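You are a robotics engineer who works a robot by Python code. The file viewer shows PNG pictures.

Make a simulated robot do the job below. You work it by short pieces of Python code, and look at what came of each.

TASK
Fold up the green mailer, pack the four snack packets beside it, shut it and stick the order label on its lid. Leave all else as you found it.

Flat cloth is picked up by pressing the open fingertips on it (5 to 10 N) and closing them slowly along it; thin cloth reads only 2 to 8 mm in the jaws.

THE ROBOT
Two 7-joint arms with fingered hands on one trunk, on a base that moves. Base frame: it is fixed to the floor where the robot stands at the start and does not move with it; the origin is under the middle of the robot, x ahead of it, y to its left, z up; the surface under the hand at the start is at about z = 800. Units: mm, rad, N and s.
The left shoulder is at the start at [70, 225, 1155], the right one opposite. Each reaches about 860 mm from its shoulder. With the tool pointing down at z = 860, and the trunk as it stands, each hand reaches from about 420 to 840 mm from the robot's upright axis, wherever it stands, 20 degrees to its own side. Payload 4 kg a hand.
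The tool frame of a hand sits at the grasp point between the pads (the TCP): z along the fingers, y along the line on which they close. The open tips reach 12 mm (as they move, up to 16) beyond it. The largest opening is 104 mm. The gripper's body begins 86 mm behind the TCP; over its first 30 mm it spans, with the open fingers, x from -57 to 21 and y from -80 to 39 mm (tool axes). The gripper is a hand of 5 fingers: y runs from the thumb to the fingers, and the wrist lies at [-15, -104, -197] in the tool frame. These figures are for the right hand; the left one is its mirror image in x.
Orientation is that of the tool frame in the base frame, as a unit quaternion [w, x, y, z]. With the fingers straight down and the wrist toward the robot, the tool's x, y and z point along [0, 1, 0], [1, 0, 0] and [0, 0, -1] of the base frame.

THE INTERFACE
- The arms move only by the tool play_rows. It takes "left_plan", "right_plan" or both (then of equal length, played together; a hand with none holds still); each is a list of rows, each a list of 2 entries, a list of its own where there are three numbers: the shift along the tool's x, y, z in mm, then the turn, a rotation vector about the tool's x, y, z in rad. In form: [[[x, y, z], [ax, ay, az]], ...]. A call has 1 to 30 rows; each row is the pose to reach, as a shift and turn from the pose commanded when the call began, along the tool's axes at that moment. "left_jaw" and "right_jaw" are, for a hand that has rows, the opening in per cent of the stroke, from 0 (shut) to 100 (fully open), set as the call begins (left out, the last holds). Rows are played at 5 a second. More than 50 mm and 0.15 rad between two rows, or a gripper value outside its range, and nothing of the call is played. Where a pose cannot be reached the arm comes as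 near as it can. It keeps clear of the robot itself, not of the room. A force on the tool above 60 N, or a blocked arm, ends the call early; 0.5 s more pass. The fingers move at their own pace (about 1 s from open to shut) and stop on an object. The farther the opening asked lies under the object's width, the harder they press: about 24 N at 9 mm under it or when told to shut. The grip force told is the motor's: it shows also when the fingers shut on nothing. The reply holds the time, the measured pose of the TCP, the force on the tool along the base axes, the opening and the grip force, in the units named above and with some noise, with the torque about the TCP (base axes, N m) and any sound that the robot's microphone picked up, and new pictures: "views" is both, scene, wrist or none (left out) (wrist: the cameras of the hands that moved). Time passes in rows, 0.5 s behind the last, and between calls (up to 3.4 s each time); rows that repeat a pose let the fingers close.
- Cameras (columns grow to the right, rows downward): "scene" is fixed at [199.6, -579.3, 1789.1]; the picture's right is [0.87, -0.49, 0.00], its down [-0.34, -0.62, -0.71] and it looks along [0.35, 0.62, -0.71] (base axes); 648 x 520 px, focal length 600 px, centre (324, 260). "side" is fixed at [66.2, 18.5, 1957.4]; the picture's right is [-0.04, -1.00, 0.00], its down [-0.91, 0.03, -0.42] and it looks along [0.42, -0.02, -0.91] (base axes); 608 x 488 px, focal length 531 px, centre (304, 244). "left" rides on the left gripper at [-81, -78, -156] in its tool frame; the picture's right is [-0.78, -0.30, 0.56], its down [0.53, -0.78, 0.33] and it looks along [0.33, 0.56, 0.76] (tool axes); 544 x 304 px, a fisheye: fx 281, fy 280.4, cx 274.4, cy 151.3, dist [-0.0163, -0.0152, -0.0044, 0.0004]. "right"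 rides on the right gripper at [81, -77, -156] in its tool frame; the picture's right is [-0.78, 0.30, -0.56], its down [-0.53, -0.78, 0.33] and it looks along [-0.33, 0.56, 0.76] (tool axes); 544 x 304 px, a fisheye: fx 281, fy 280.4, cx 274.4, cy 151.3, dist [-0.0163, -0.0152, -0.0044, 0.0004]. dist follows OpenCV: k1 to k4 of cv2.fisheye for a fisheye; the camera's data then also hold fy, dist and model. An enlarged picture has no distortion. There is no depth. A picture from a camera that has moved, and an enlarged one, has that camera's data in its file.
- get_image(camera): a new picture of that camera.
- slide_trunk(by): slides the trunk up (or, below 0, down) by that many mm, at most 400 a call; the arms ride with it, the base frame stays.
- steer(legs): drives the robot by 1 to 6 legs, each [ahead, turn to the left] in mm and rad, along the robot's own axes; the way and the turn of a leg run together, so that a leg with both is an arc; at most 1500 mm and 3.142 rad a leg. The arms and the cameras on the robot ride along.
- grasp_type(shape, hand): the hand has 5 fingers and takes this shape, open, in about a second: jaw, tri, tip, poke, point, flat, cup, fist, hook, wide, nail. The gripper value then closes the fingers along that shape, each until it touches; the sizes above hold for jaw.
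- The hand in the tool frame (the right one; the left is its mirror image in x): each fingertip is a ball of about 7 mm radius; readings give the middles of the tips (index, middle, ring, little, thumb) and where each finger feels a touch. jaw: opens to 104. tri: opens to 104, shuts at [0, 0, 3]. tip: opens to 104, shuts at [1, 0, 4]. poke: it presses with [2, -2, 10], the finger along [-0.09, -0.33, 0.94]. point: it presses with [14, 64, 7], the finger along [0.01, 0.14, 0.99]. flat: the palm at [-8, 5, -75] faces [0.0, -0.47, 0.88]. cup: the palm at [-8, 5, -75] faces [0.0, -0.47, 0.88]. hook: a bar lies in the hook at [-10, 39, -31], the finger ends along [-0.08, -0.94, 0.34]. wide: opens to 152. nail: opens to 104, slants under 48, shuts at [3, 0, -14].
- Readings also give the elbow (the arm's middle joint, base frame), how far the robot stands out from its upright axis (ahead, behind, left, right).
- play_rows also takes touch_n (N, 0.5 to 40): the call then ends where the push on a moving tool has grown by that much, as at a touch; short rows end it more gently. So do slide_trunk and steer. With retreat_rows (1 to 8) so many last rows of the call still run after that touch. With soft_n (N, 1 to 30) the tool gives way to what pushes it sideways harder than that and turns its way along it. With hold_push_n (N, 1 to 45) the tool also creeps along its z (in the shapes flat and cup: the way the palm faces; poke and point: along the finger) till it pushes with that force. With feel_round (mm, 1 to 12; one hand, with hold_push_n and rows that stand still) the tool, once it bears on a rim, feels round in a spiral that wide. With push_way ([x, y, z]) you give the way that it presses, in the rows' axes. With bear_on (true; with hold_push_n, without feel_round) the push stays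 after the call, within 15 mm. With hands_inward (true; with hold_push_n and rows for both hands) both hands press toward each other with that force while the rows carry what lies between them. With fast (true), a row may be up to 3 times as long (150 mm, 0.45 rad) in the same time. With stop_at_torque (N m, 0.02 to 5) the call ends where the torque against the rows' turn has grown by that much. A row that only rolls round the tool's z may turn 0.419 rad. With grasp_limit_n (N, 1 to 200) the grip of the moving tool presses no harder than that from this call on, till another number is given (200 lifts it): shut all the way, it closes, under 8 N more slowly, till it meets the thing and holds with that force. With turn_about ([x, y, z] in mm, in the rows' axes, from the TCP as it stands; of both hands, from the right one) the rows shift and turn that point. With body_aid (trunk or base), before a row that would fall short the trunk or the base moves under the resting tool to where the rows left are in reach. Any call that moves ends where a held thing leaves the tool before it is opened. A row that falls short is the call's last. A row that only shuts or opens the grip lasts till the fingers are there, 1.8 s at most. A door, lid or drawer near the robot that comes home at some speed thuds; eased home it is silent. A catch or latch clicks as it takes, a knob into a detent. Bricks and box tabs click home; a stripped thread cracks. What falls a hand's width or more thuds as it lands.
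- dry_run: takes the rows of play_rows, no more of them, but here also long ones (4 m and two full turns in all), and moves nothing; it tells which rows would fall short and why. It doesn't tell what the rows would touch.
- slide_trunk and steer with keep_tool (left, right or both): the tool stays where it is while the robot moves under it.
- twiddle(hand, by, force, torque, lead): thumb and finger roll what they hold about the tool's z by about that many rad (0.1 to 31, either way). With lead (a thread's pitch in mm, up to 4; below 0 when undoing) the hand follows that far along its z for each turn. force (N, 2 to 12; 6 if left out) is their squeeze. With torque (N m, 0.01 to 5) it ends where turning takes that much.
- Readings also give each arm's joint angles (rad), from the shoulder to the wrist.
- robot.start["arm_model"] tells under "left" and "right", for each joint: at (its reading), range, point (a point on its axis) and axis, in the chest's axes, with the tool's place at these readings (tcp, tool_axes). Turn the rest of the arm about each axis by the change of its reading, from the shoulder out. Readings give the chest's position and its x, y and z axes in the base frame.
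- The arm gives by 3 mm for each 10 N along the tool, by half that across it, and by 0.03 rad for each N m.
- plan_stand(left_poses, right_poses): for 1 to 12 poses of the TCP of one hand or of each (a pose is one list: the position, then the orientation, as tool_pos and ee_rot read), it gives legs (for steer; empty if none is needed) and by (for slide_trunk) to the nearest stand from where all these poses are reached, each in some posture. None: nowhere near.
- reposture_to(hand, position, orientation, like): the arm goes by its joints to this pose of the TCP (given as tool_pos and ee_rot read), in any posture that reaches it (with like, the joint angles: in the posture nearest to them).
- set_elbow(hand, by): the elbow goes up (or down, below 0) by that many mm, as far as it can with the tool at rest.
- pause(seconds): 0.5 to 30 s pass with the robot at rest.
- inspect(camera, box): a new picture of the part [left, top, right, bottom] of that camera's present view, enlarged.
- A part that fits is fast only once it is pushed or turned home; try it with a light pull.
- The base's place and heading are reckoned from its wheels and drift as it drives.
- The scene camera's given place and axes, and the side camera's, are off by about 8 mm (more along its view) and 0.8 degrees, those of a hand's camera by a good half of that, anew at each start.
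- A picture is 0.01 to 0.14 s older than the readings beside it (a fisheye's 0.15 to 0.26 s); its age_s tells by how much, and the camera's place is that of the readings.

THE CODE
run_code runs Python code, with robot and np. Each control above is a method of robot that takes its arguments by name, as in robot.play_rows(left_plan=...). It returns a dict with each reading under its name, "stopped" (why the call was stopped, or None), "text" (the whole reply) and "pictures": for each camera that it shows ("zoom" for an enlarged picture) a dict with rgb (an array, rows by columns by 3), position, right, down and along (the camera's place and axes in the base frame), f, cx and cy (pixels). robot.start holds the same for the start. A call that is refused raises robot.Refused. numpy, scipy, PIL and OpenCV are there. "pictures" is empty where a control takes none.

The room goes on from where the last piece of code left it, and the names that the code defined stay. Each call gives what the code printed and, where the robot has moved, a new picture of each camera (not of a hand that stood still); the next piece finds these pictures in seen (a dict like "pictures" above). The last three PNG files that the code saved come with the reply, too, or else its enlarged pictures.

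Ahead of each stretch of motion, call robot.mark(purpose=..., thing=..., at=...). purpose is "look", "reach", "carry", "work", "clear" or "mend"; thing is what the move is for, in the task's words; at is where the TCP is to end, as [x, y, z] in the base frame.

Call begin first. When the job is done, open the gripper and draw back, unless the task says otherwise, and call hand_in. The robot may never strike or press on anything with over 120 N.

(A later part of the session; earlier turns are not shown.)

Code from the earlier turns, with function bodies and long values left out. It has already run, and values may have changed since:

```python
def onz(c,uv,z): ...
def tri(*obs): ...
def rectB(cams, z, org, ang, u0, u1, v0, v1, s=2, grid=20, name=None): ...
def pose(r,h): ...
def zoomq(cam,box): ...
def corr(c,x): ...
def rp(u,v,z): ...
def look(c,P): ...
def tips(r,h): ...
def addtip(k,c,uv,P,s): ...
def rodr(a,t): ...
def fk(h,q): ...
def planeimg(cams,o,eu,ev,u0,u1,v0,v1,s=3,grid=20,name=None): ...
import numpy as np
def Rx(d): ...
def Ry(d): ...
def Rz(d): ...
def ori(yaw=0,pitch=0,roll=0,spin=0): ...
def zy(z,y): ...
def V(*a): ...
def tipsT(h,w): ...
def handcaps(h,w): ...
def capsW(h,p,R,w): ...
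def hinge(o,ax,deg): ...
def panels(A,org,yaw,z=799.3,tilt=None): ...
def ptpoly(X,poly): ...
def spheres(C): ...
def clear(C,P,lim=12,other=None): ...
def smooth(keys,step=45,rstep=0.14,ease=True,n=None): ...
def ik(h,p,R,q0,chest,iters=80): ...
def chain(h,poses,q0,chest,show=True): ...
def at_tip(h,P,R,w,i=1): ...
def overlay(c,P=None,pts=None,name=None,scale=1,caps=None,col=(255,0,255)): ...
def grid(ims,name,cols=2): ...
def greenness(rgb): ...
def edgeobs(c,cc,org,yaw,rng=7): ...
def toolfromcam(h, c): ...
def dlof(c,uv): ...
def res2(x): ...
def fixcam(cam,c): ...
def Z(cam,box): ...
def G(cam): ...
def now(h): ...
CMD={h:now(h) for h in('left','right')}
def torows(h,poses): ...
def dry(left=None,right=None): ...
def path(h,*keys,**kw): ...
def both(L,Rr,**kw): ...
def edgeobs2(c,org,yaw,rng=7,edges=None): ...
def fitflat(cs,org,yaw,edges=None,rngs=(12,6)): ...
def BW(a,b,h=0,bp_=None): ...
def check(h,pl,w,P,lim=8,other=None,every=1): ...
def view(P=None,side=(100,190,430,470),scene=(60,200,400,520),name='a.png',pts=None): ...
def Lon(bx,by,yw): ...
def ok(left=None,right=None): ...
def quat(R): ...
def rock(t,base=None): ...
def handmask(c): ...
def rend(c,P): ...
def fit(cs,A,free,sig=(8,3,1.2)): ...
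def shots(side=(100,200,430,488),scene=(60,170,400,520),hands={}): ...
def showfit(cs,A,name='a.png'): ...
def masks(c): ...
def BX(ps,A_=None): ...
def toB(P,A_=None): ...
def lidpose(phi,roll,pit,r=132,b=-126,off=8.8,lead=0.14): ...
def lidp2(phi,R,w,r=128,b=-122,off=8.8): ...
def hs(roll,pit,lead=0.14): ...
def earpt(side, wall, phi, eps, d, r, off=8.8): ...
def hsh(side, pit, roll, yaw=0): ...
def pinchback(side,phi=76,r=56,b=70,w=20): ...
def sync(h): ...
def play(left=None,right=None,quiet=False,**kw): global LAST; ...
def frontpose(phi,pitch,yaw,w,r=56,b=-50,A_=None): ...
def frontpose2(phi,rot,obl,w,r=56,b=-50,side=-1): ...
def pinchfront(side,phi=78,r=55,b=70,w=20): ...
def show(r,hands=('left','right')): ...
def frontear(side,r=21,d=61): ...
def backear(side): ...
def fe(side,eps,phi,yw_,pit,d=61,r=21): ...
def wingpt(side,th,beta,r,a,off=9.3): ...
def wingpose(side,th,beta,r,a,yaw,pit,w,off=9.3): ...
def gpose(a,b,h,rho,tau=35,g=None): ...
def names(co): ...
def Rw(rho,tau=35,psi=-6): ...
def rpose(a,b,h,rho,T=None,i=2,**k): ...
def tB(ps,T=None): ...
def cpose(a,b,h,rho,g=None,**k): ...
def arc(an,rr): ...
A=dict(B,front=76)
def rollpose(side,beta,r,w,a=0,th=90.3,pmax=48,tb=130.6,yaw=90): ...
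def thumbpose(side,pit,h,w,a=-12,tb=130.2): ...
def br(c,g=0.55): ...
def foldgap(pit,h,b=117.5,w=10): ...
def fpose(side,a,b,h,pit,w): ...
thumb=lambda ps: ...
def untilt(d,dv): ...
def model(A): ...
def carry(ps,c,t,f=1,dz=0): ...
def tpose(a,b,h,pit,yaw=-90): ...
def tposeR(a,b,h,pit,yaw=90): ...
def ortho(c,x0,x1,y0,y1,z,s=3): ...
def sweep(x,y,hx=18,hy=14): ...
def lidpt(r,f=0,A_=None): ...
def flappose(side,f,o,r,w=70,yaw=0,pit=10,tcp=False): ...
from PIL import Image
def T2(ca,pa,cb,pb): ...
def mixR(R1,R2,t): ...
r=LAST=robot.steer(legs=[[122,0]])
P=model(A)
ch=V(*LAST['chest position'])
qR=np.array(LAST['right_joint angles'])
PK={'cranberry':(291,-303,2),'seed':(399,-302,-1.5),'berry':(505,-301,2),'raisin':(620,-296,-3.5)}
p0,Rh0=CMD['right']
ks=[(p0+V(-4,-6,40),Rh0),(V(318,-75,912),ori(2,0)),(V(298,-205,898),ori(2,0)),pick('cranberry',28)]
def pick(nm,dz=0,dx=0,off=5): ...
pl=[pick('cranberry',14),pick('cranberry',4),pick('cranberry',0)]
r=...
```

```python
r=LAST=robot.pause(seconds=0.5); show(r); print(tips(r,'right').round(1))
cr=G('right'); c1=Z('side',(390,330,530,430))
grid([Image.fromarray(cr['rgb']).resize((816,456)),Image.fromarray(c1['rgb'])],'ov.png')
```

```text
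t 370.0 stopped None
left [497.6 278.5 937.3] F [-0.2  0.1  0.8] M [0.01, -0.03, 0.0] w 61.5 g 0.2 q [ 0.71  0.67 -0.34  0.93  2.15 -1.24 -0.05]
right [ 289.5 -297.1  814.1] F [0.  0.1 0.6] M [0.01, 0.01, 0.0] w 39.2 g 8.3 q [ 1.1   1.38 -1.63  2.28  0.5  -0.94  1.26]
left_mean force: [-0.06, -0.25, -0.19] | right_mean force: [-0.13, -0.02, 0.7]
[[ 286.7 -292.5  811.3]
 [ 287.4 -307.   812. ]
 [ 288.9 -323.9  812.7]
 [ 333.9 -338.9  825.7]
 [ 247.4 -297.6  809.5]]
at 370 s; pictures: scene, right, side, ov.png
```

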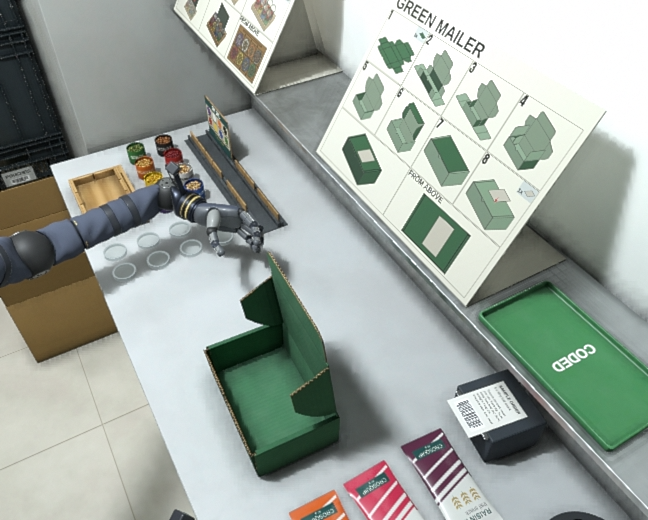

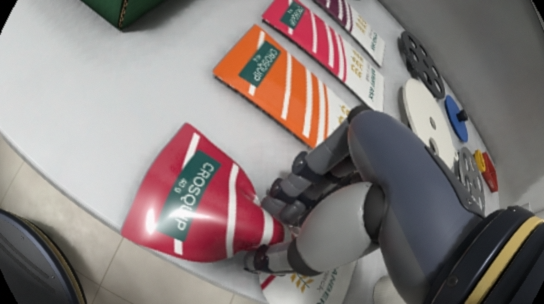

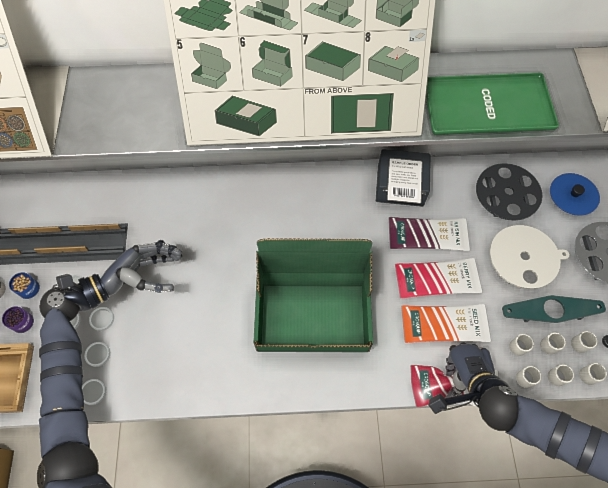

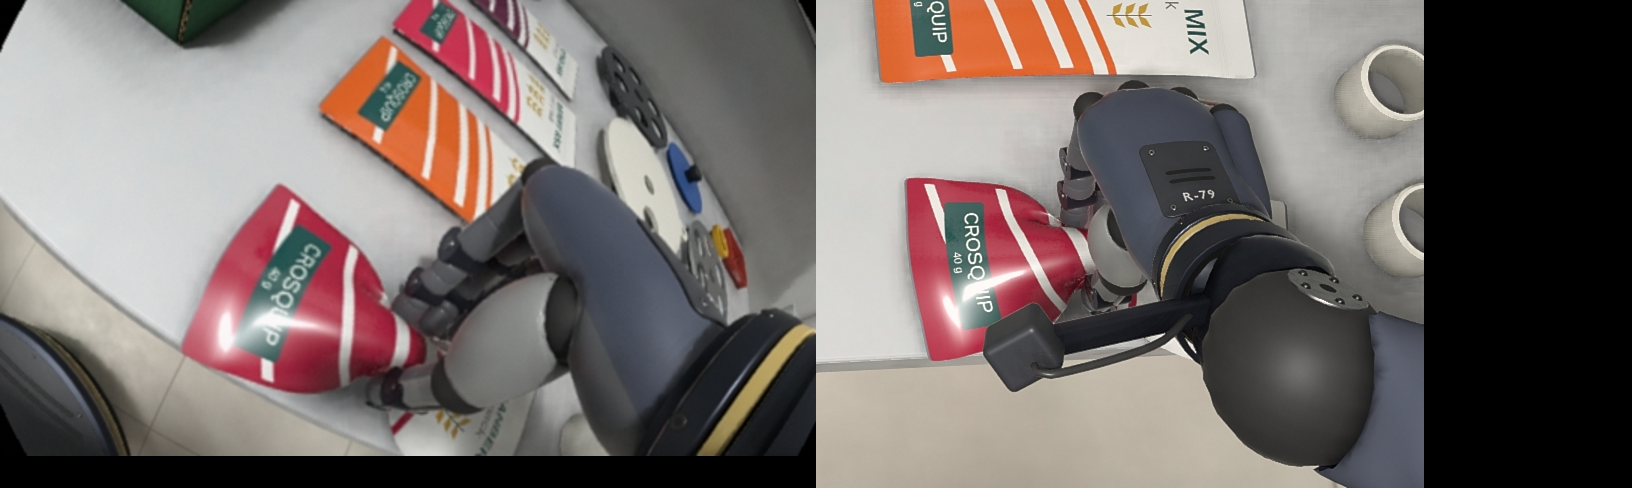

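```python
p0,Rh0=CMD['right']
ks=[(p0+V(2,0,30),Rh0),(V(325,-285,905),ori(0,0)),(V(350,-255,935),ori(-1,0))]
pl=path('right',*ks,step=28)
if ok(right=pl):
    robot.mark(purpose='carry',thing='snack packet (cranberry)',at=BX((V(10,5,16),ori()))[0].tolist())
    r=play(right=pl); print(tips(r,'right').round(1))
    cs=shots(side=(330,280,530,440),scene=(160,400,310,520))
```

```text
6 rows: in reach
right cmd-plan [0. 0. 0.] act-cmd [0.5 2.6 3.1]
t 371.8 stopped None
left [497.9 278.7 937.1] F [ 0.  -0.2 -0.1] M [0.03, 0.0, -0.01] w 61.5 g 0.1 q [ 0.71  0.68 -0.34  0.93  2.15 -1.24 -0.04]
right [ 350.5 -252.4  938.1] F [-0.1 -0.3  0.5] M [0.0, -0.05, 0.02] w 39.3 g 8.7 q [ 1.45  1.19 -1.51  2.24  0.92 -1.27  1.16]
[[ 347.9 -247.7  935.3]
 [ 348.  -262.2  936.1]
 [ 348.6 -279.2  936.8]
 [ 392.9 -296.2  949.7]
 [ 309.2 -250.8  932.4]]
at 372 s; pictures: scene, right, side, 1189_zoom.png, 1190_zoom.png
```

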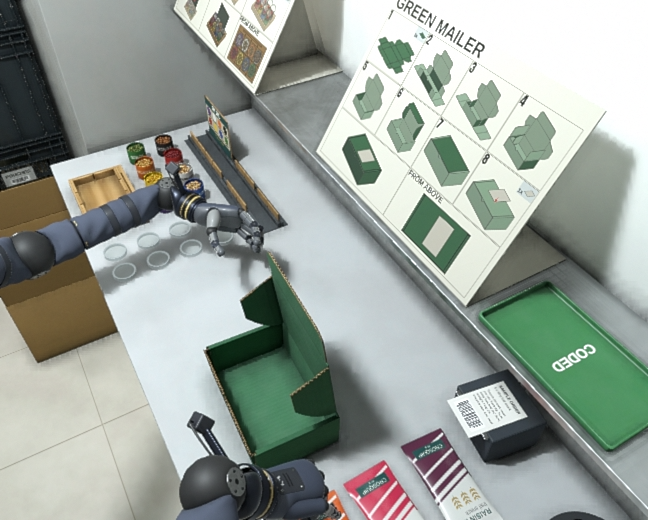

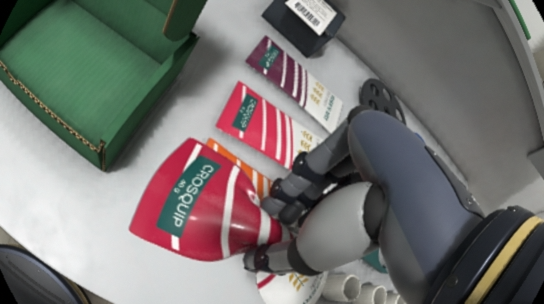

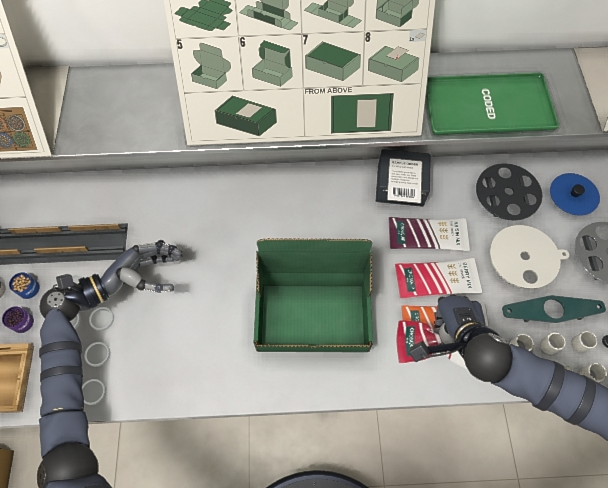

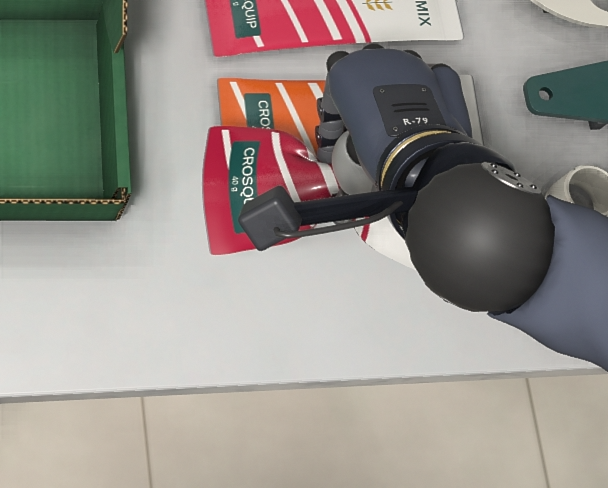

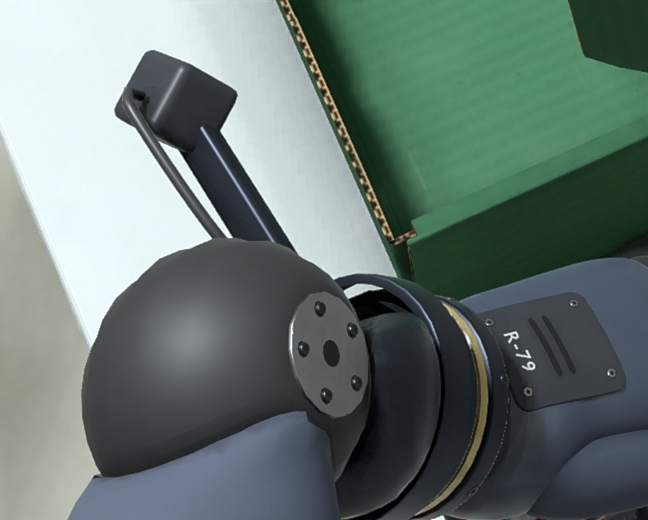

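```python
cr=G('right'); p,R=pose(LAST,'right')
for pa,pb in [((192,138),(208,127)),((129,229),(211,253))]:
    x,e=tri((cr,pa),(cs[0],pb)); print(x.round(1),(R.T@(x-p)).round(1),e)
Image.fromarray(cr['rgb']).resize((1088,608),Image.LANCZOS).save('ov.png')
```

```text
[ 379.2 -182.1  900.3] [70.7 27.8 37.7] [1.11 1.11]
[ 296.6 -174.5  892.2] [ 77.2 -54.9  45.9] [0.6 0.6]
at 372 s; pictures: ov.png
```

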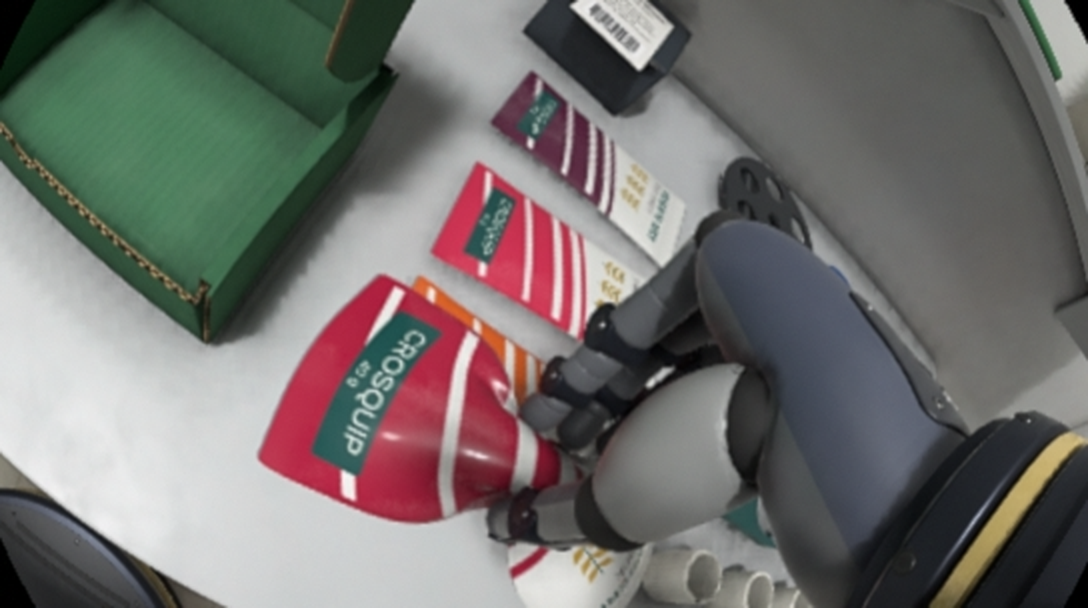

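```python
ks=[BX((V(-78,-150,146),ori(0,3))),BX((V(-80,-50,146),ori(0,6))),BX((V(-55,4,143),ori(0,9))),BX((V(-8,6,132),ori(0,12)))]
pl=path('right',*ks,step=36)
check('right',pl,88,P,lim=14)
for p,R in pl: print(toB(p).round(0),end=' ')
if ok(right=pl):
    r=play(right=pl)
    cs=shots(side=(220,220,420,400),scene=(170,260,380,490))
```

```text
4 [ 341. -101.  948.] ['dustR:m1 9']
9 [419.  -4. 934.] ['lid:m1 13']
[ -67. -228.  137.] [ -72. -204.  141.] [ -76. -174.  145.] [ -79. -137.  146.] [-80. -95. 146.] [-80. -55. 146.] [-71. -14. 145.] [-53.   4. 143.] [-31.   5. 138.] [ -8.   6. 132.] 10 rows: in reach
right cmd-plan [-44.61  -0.67   9.4 ] act-cmd [-1.4 -1.4  0. ]
t 374.7 stopped stopped in row 10 (right hand): the held thing left the tool; the commanded pose is now the measured one
left [495.9 278.2 937.9] F [-0.3 -0.6  0.7] M [0.01, 0.03, 0.01] w 61.5 g 0.2 q [ 0.71  0.68 -0.34  0.93  2.15 -1.24 -0.05]
right [372.6  -6.1 943.1] F [ 0.6 -0.4 -0.2] M [0.02, -0.01, -0.02] w 34.9 g 0.0 q [ 1.45  0.35 -1.57  2.02  0.65 -1.69  1.67]
at 376 s; pictures: scene, right, side, 1217_zoom.png, 1218_zoom.png
```

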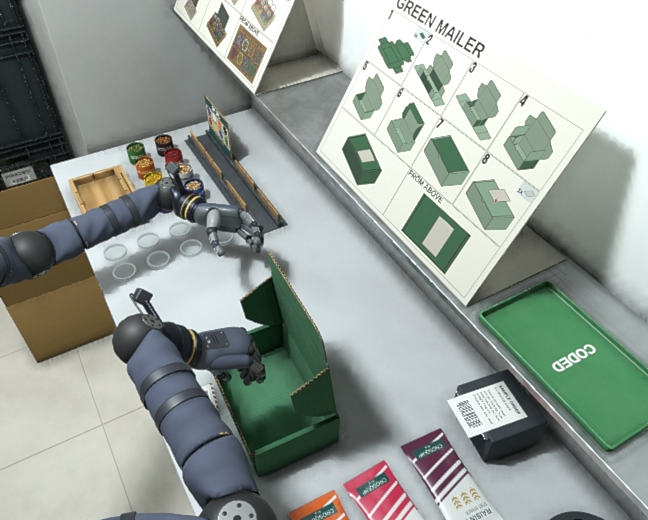

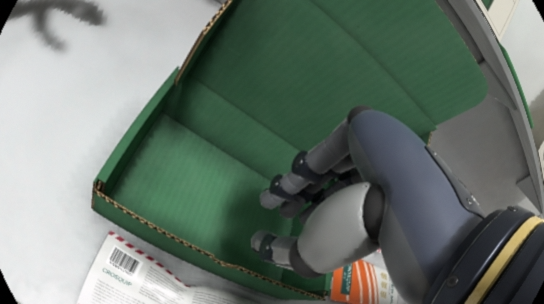

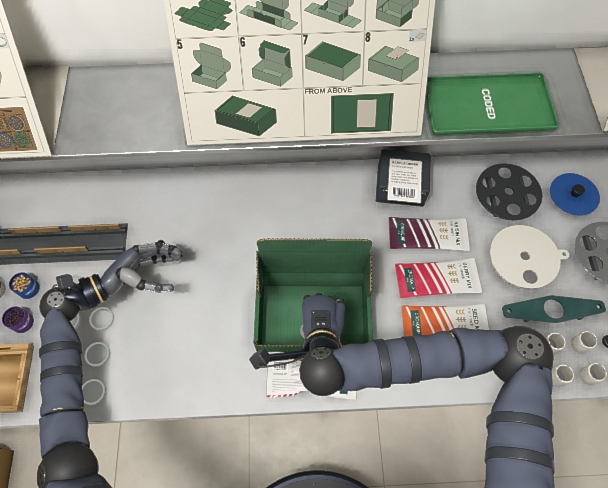

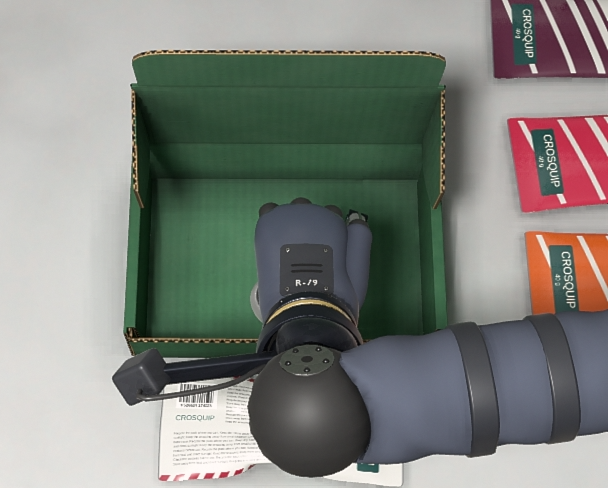

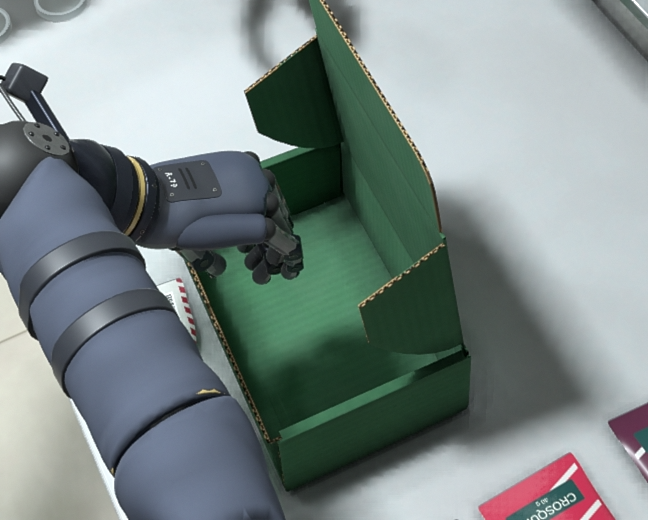

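```python
print(LAST['text'][:1800])
c1=Z('side',(250,330,370,420)); cr=G('right'); cl=G('left')
try:
    c3=Z('left',(300,180,480,304))
except Exception as e: print(e); c3=cl
grid([Image.fromarray(c1['rgb']),Image.fromarray(cr['rgb']),Image.fromarray(cl['rgb']),Image.fromarray(c3['rgb'])],'ov.png')
```

```text
clock: 374.7
left_tool_pos: [495.9, 278.2, 937.9]
left_ee_rot: [0.418, 0.582, 0.5, -0.486]
left_contact_force: [-0.3, -0.6, 0.7]
left_moment: [0.01, 0.03, 0.01]
left_width: 61.5
left_gripper_force: 0.2
left_shape: jaw
left_fingertips: [[-6.1, 36.7, 3.3], [11.2, 37.3, 4.5], [27.0, 37.5, 0.2], [43.2, 39.9, -12.2], [-0.7, -38.1, 3.5]]
left_joint angles: [0.71, 0.675, -0.34, 0.927, 2.145, -1.239, -0.049]
left_elbow: [119.3, 423.1, 967.9]
right_tool_pos: [372.6, -6.1, 943.1]
right_ee_rot: [0.06, 0.726, 0.683, 0.056]
right_contact_force: [0.6, -0.4, -0.2]
right_moment: [0.02, -0.01, -0.02]
right_width: 34.9
right_gripper_force: 0.0
right_shape: jaw
right_fingertips: [[5.7, 2.2, 4.0], [-10.9, 2.1, 3.6], [-26.8, 1.5, 1.2], [-42.6, 37.7, -11.5], [-0.2, -46.0, 2.8]]
right_joint angles: [1.452, 0.353, -1.569, 2.019, 0.649, -1.693, 1.67]
right_elbow: [249.7, -320.6, 1120.1]
right joints allow a turn about the tool's z of: [1.396, -4.363]
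trunk travel left (down, up): [-650.0, 290.0]
robot x, y, heading: [-139.2, -2.2, 0.004]
stands out: [705.0, 270.0, 546.0, 375.0]
chest position: [-135.9, -2.0, 1155.0]
chest axes: [[1.0, 0.0004, 0.0007], [-0.0004, 1.0, -0.0001], [-0.0007, 0.0001, 1.0]]
stopped in row 10 (right hand): the held thing left the tool; the commanded pose is now the measured one
at 376 s; pictures: ov.png
```

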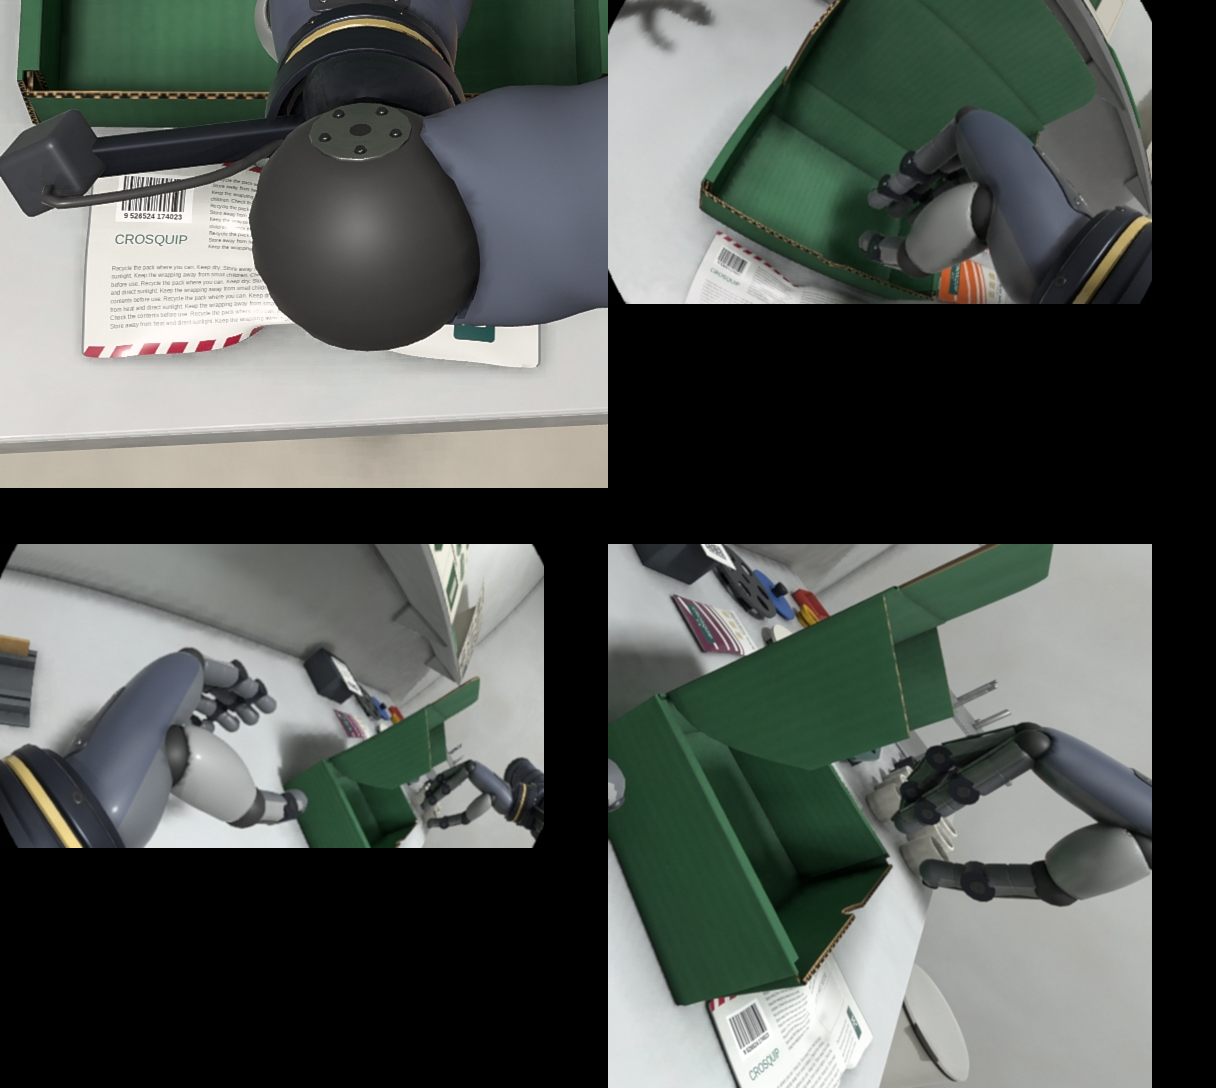

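```python
for nm,px in [('near-left',(83,352)),('near-right',(540,366)),('dent',(285,323)),('far edge',(235,165))]:
    print(nm,onz(c1,px,806).round(1))
for px in [(110,232),(135,243),(160,258),(175,268)]:
    print(px,onz(cr,px,808).round(1))
cs=shots(side=(220,220,420,400),scene=(170,260,380,490))
A2=fit(cs,A,['x','y','yaw','lid','front'],sig=(3,1.2))
im1=ortho(c1,220,380,-130,130,807,3.0); im2=ortho(cr,220,380,-130,130,807,3.0); im3=ortho(c3,220,380,-130,130,807,3.0)
grid([Image.fromarray(i) for i in (im1,im2,im3)],'ov.png')
```

```text
near-left [256.1  95.8 806. ]
near-right [242.9 -92.7 806. ]
dent [264.4  11.8 806. ]
far edge [331.   30.3 806. ]
(110, 232) [341.8  88.8 808. ]
(135, 243) [343.7  61.9 808. ]
(160, 258) [340.6  33.4 808. ]
(175, 268) [337.2  15.7 808. ]
{'x': 426.6, 'y': -10.3, 'yaw': -3.4, 'lid': 9.7, 'front': 90.3} cost 108
at 376 s; pictures: ov.png
```

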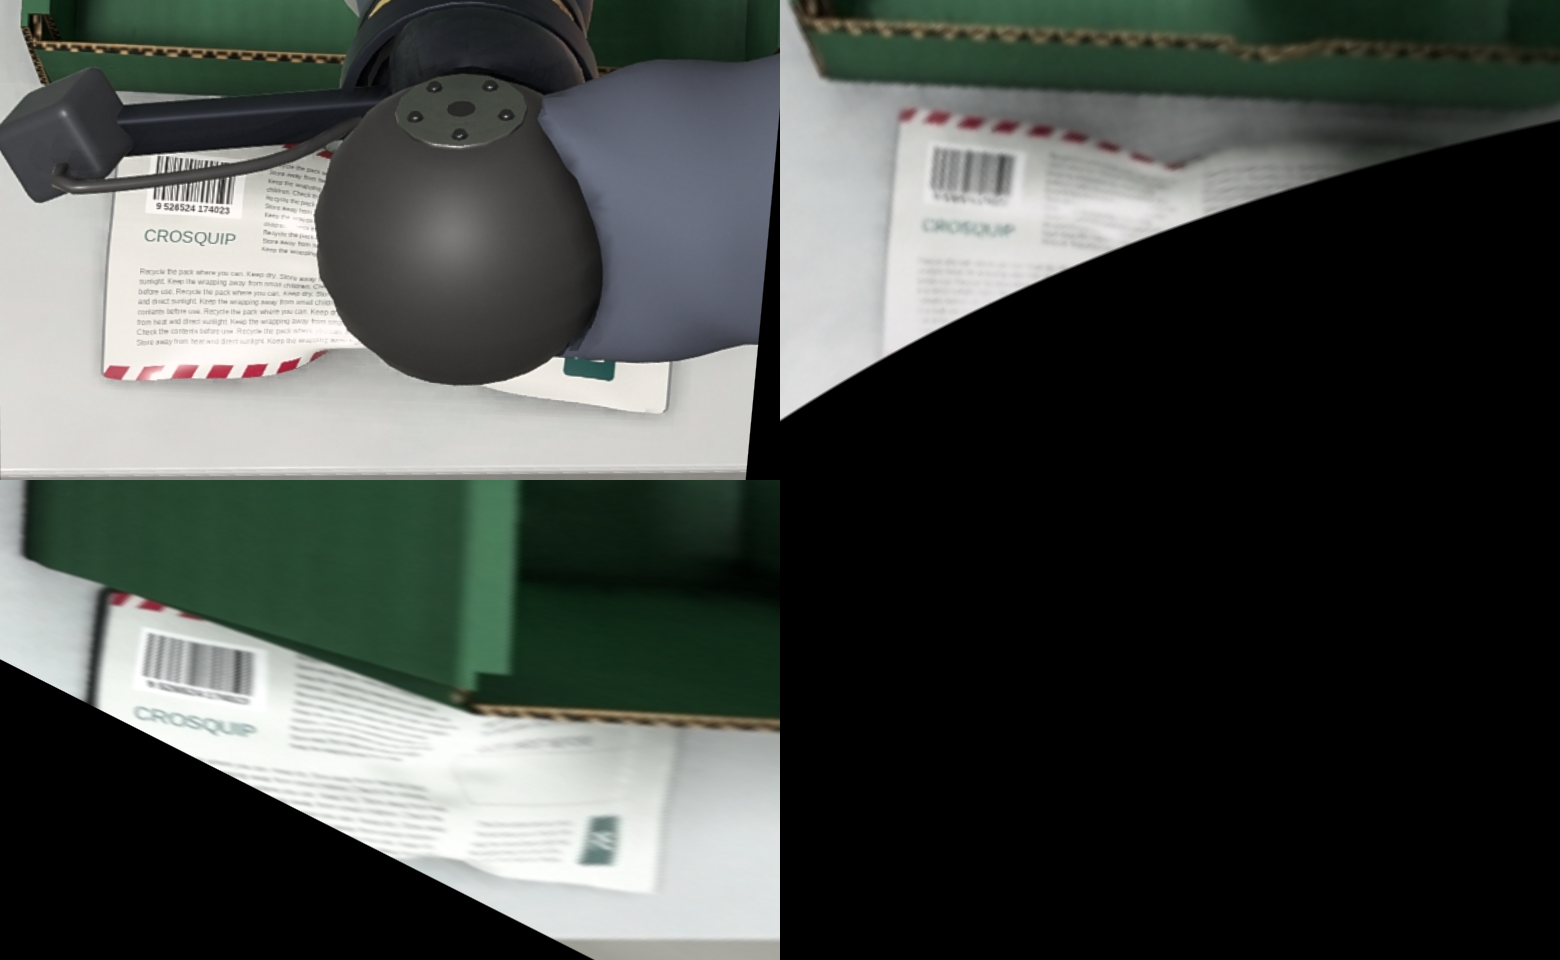

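```python
A.update(A2); P=model(A)
sync('right')
def at(x,y,z,yaw=0,pit=0): return (V(x,y,z),ori(yaw,pit))
ks=[at(318,0,925,-3.4,6),at(288,3,880,-3.4,2),at(288.5,3,835,-3.4,1),at(289,3,817,-3.4,1)]
pl=path('right',*ks,step=32)+[at(289,3,812.5,-3.4,1),at(289,3,810,-3.4,1)]
check('right',pl,76,P,lim=8)
if ok(right=pl):
    robot.mark(purpose='mend',thing='snack packet (cranberry)',at=pl[-1][0].tolist())
    r=play(right=pl,right_jaw=73); print(tips(r,'right').round(1))
    cr=G('right'); c3=Z('left',(340,200,460,304))
    grid([Image.fromarray(cr['rgb']).resize((816,456),Image.LANCZOS),Image.fromarray(c3['rgb'])],'ov.png')
```

```text
3 [288.   3. 868.] ['front:m2 4']
4 [288.   3. 838.] ['front:m1 -1']
5 [289.   3. 817.] ['front:m1 -2', 'table:t3 6']
6 [289.   3. 812.] ['front:m1 -2', 'table:t3 2']
7 [289.   3. 810.] ['front:m1 -2', 'table:t3 -1']
8 rows: in reach
right cmd-plan [ 5.7   2.25 46.05] act-cmd [ 3.1   1.45 -2.05]
t 377.5 stopped stopped in row 7 (right hand): the force on the tool passed its limit at 66 N (the readings are from after the stop); the commanded pose is now the measured one
left [501.5 278.5 932.3] F [ 1.3 -0.3 -0.1] M [-0.03, 0.01, -0.05] w 61.5 g 0.0 q [ 0.71  0.68 -0.34  0.93  2.15 -1.24 -0.05]
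right [297.8   6.7 854. ] F [ 0.1  1.3 -0.1] M [0.0, 0.06, 0.0] w 79.5 g 0.1 q [ 1.28  0.29 -1.75  2.16  0.43 -1.79  1.91]
stops so far: 1, the hardest at 66 N
[[333.5  11.5 853.8]
 [343.5  -7.4 856.5]
 [342.3 -24.1 861.1]
 [336.6 -38.4 872. ]
 [252.9   9.8 844. ]]
at 378 s; hardest force stop 66 N; pictures: scene, right, left, side, ov.png
```

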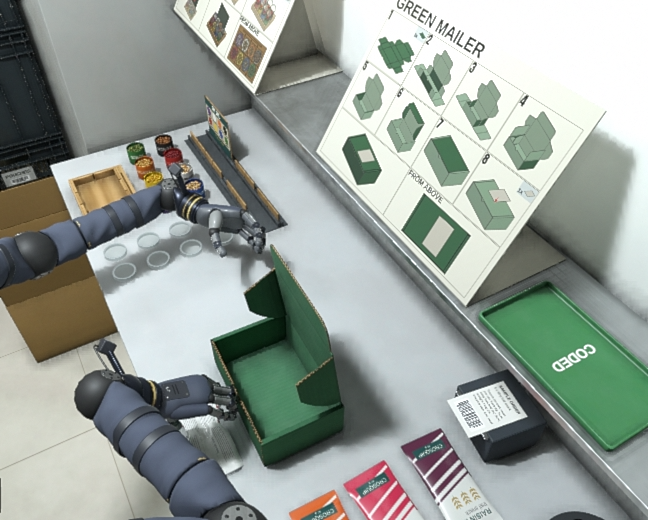

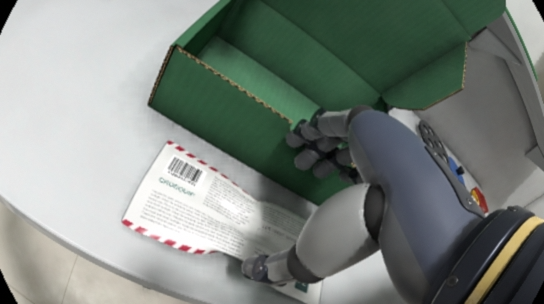

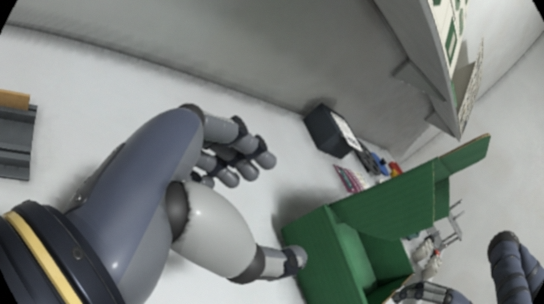

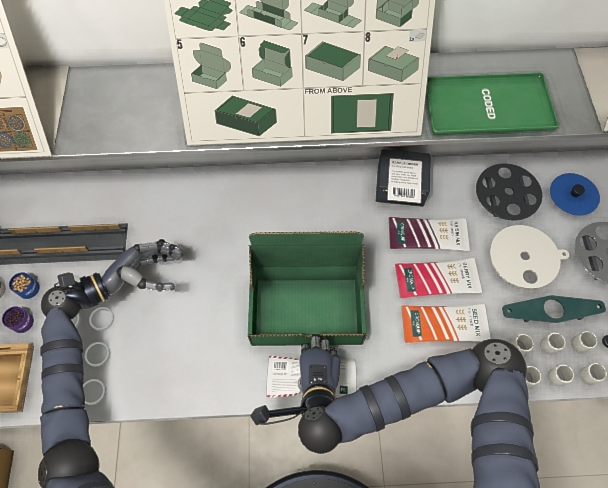

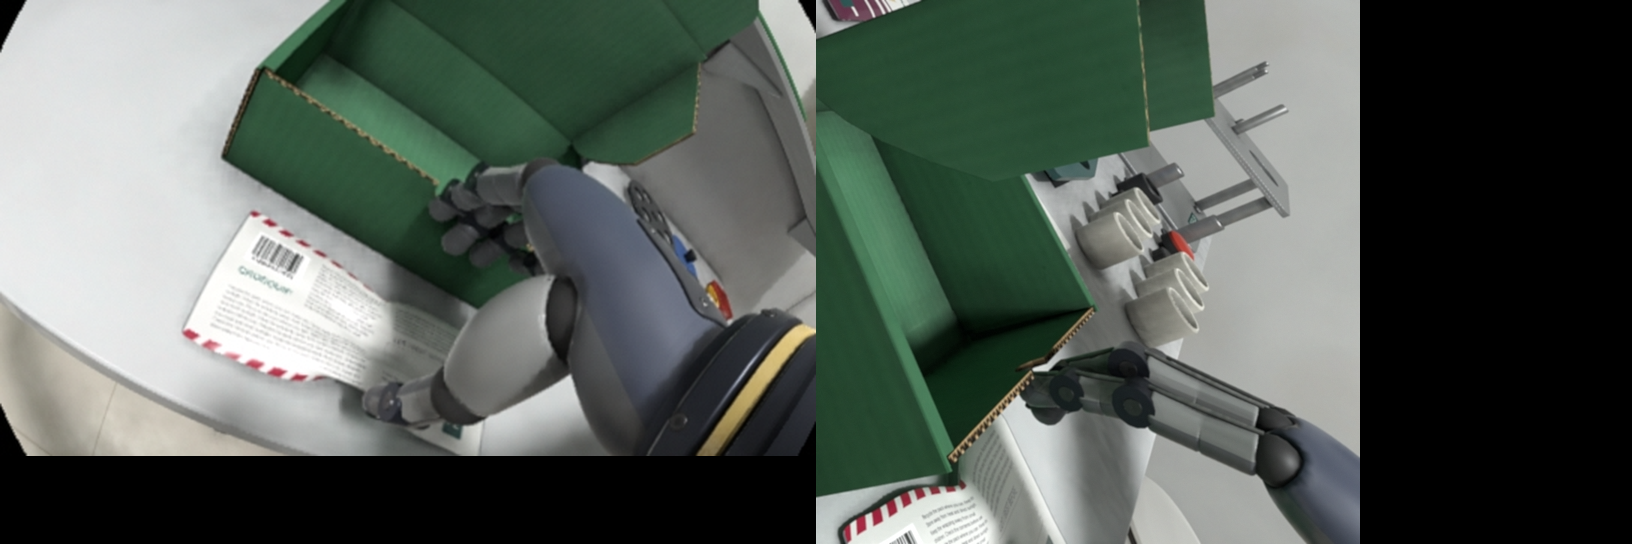

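```python
print([l for l in LAST['text'].split('\n') if 'heard' in l or 'fingertips' in l or 'touch' in l])
cs=shots(side=(220,210,400,390),scene=(180,260,380,490))
A2=dict(A); A2.update(x=441,y=3,yaw=-3)
A2=fit(cs,A2,['x','y','yaw','lid','front','back'])
grid([Image.fromarray(c['rgb']) for c in cs]+[overlay(c,model(A2)) for c in cs],'ov.png')
d=robot.dry_run(right_plan=[[[0,0,0],[0,0,0]]]); print(d['text'][:500])
```

```text
['left_fingertips: [[-6.1, 36.7, 3.3], [11.2, 37.3, 4.5], [27.0, 37.5, 0.2], [43.2, 39.9, -12.2], [-0.7, -38.1, 3.5]]', 'right_fingertips: [[7.2, 34.8, 6.0], [-10.9, 46.4, 4.5], [-27.5, 47.1, -0.6], [-41.8, 44.2, -12.5], [-0.2, -46.0, 2.8]]']
{'x': 441.2, 'y': 2.5, 'yaw': -2.2, 'lid': 8.9, 'front': 90.5, 'back': 89.4} cost 183
every row is in reach
right fingertips at the last pose, as now bent (base frame): [[330.0, 10.0, 855.0], [341.0, -9.0, 858.0], [339.0, -25.0, 861.0], [335.0, -40.0, 874.0], [249.0, 9.0, 847.0]]
at 378 s; pictures: scene, side, ov.png
```

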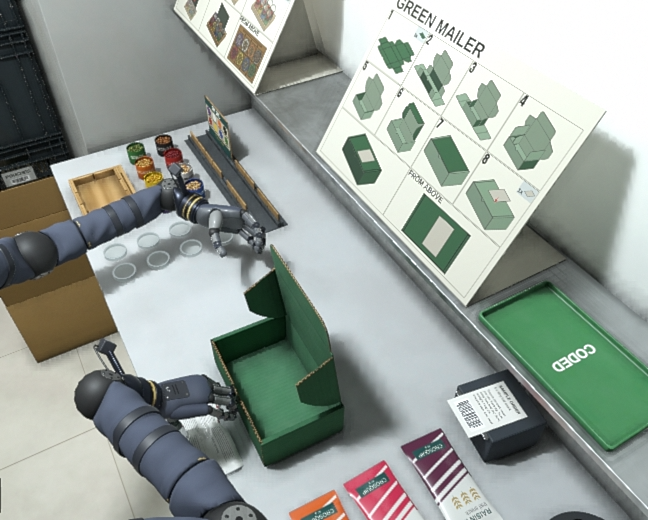

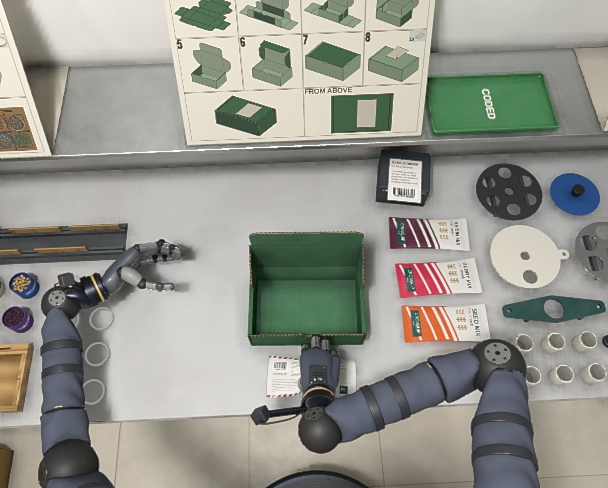

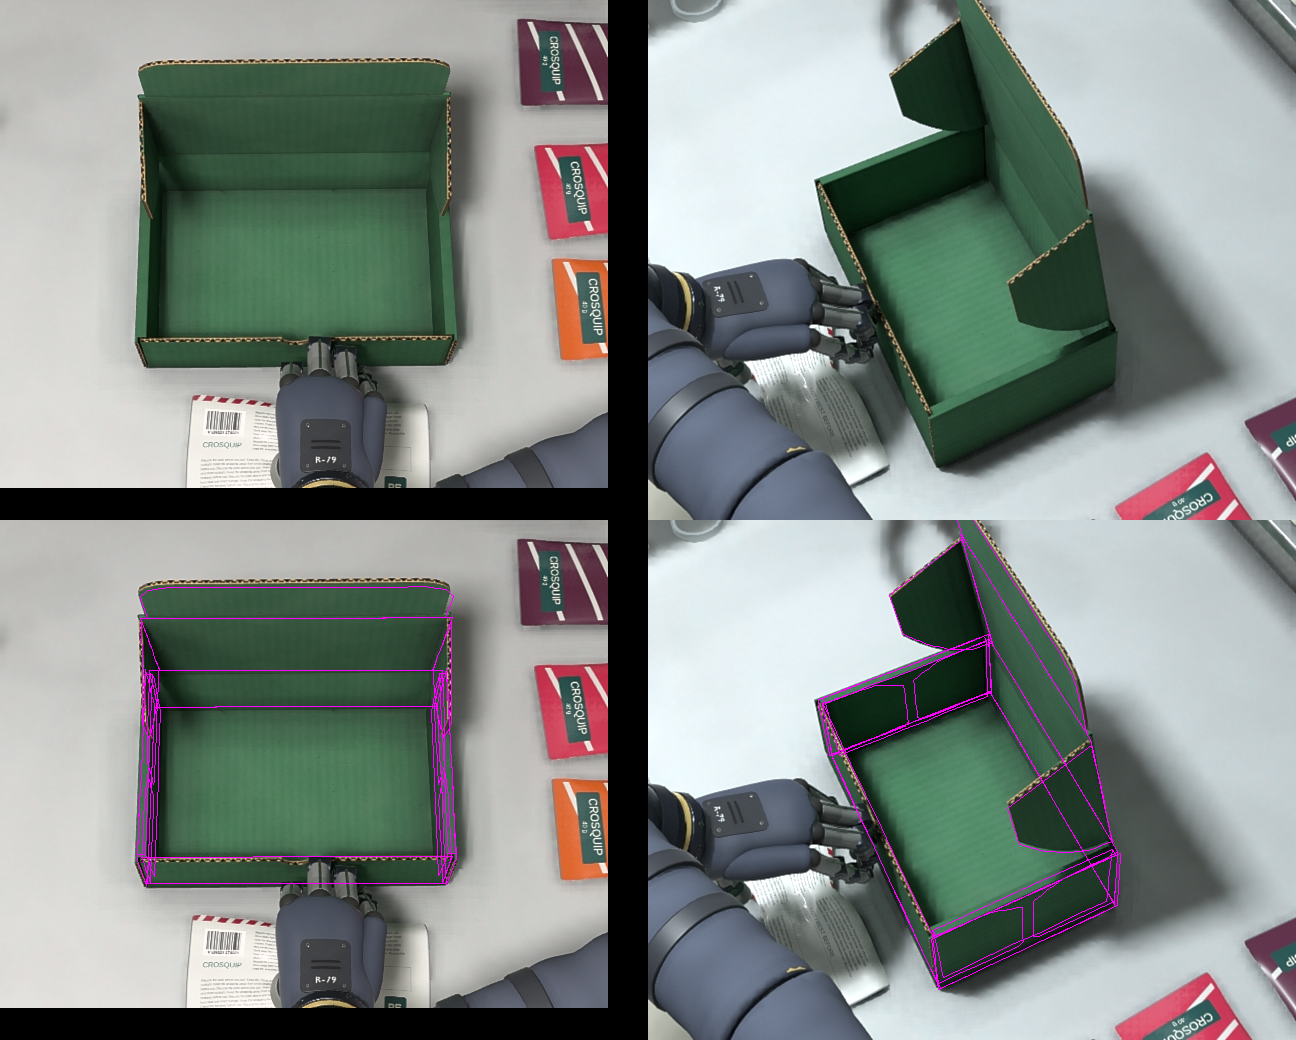

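```python
A.update(A2); P=model(A)
sync('right'); print(CMD['right'][0])
ks=[at(292,3,835,-3,2),at(293,3,818,-3,1)]
pl=path('right',*ks,step=20)+[at(293,3,813,-3,1),at(293,3,810,-3,1)]
check('right',pl,82,P,lim=14)
ok(right=pl)
```

```text
[294.7    5.25 856.05]
0 [292.   3. 837.] ['front:m1 9']
1 [293.   3. 818.] ['front:m1 7', 'table:t3 7']
2 [293.   3. 813.] ['front:m1 7', 'table:t3 2']
3 [293.   3. 810.] ['front:m1 7', 'table:t3 -1']
4 rows: in reach
at 378 s; pictures: scene, side
```

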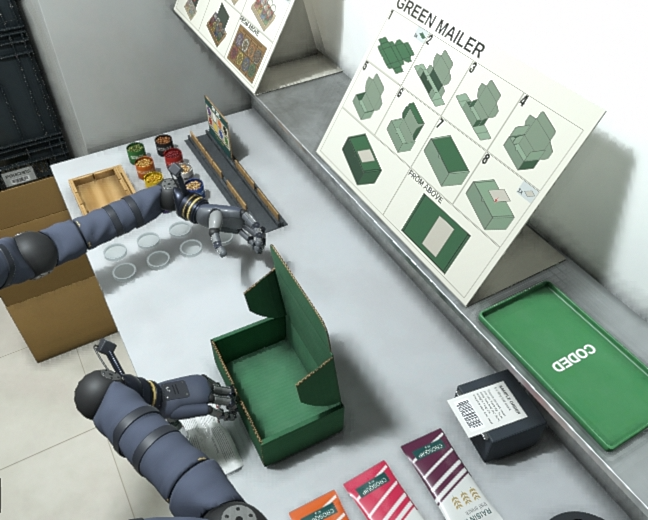

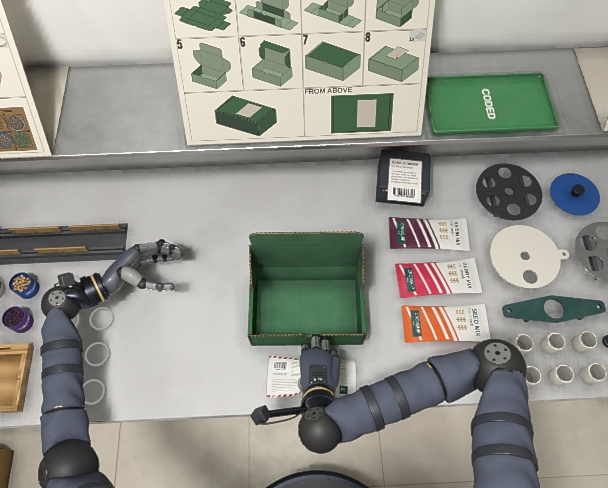

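```python
pl=[at(290,3,840,-3,3),at(290.5,3,824,-3,1.5),at(291,3,815,-3,1),at(291,3,810,-3,1)]
robot.mark(purpose='mend',thing='snack packet (cranberry)',at=pl[-1][0].tolist())
r=play(right=pl,right_jaw=80); print(tips(r,'right').round(1))
cr=G('right'); c3=Z('left',(340,200,460,304))
grid([Image.fromarray(cr['rgb']).resize((816,456),Image.LANCZOS),Image.fromarray(c3['rgb'])],'ov.png')
```

```text
right cmd-plan [0. 0. 0.] act-cmd [-0.2  0.9  1. ]
t 378.7 stopped None
left [495.5 278.8 936. ] F [0.1 0.  0.1] M [-0.02, -0.01, 0.0] w 61.5 g 0.0 q [ 0.71  0.67 -0.34  0.92  2.15 -1.24 -0.05]
right [290.8   3.9 811. ] F [ 1.3 -0.6  3.8] M [0.0, 0.18, 0.0] w 84.6 g 0.1 q [ 1.22  0.31 -1.75  2.05  0.5  -1.67  1.84]
right_touch: [-, -, -, -, [3.3, -54.2, 10.4]] | stops so far: 1, the hardest at 66 N
[[340.4   7.3 807.3]
 [339.9  -9.6 807.8]
 [337.9 -25.7 811.9]
 [338.2 -41.4 827. ]
 [241.5   6.5 807.4]]
at 379 s; pictures: scene, right, left, side, ov.png
```

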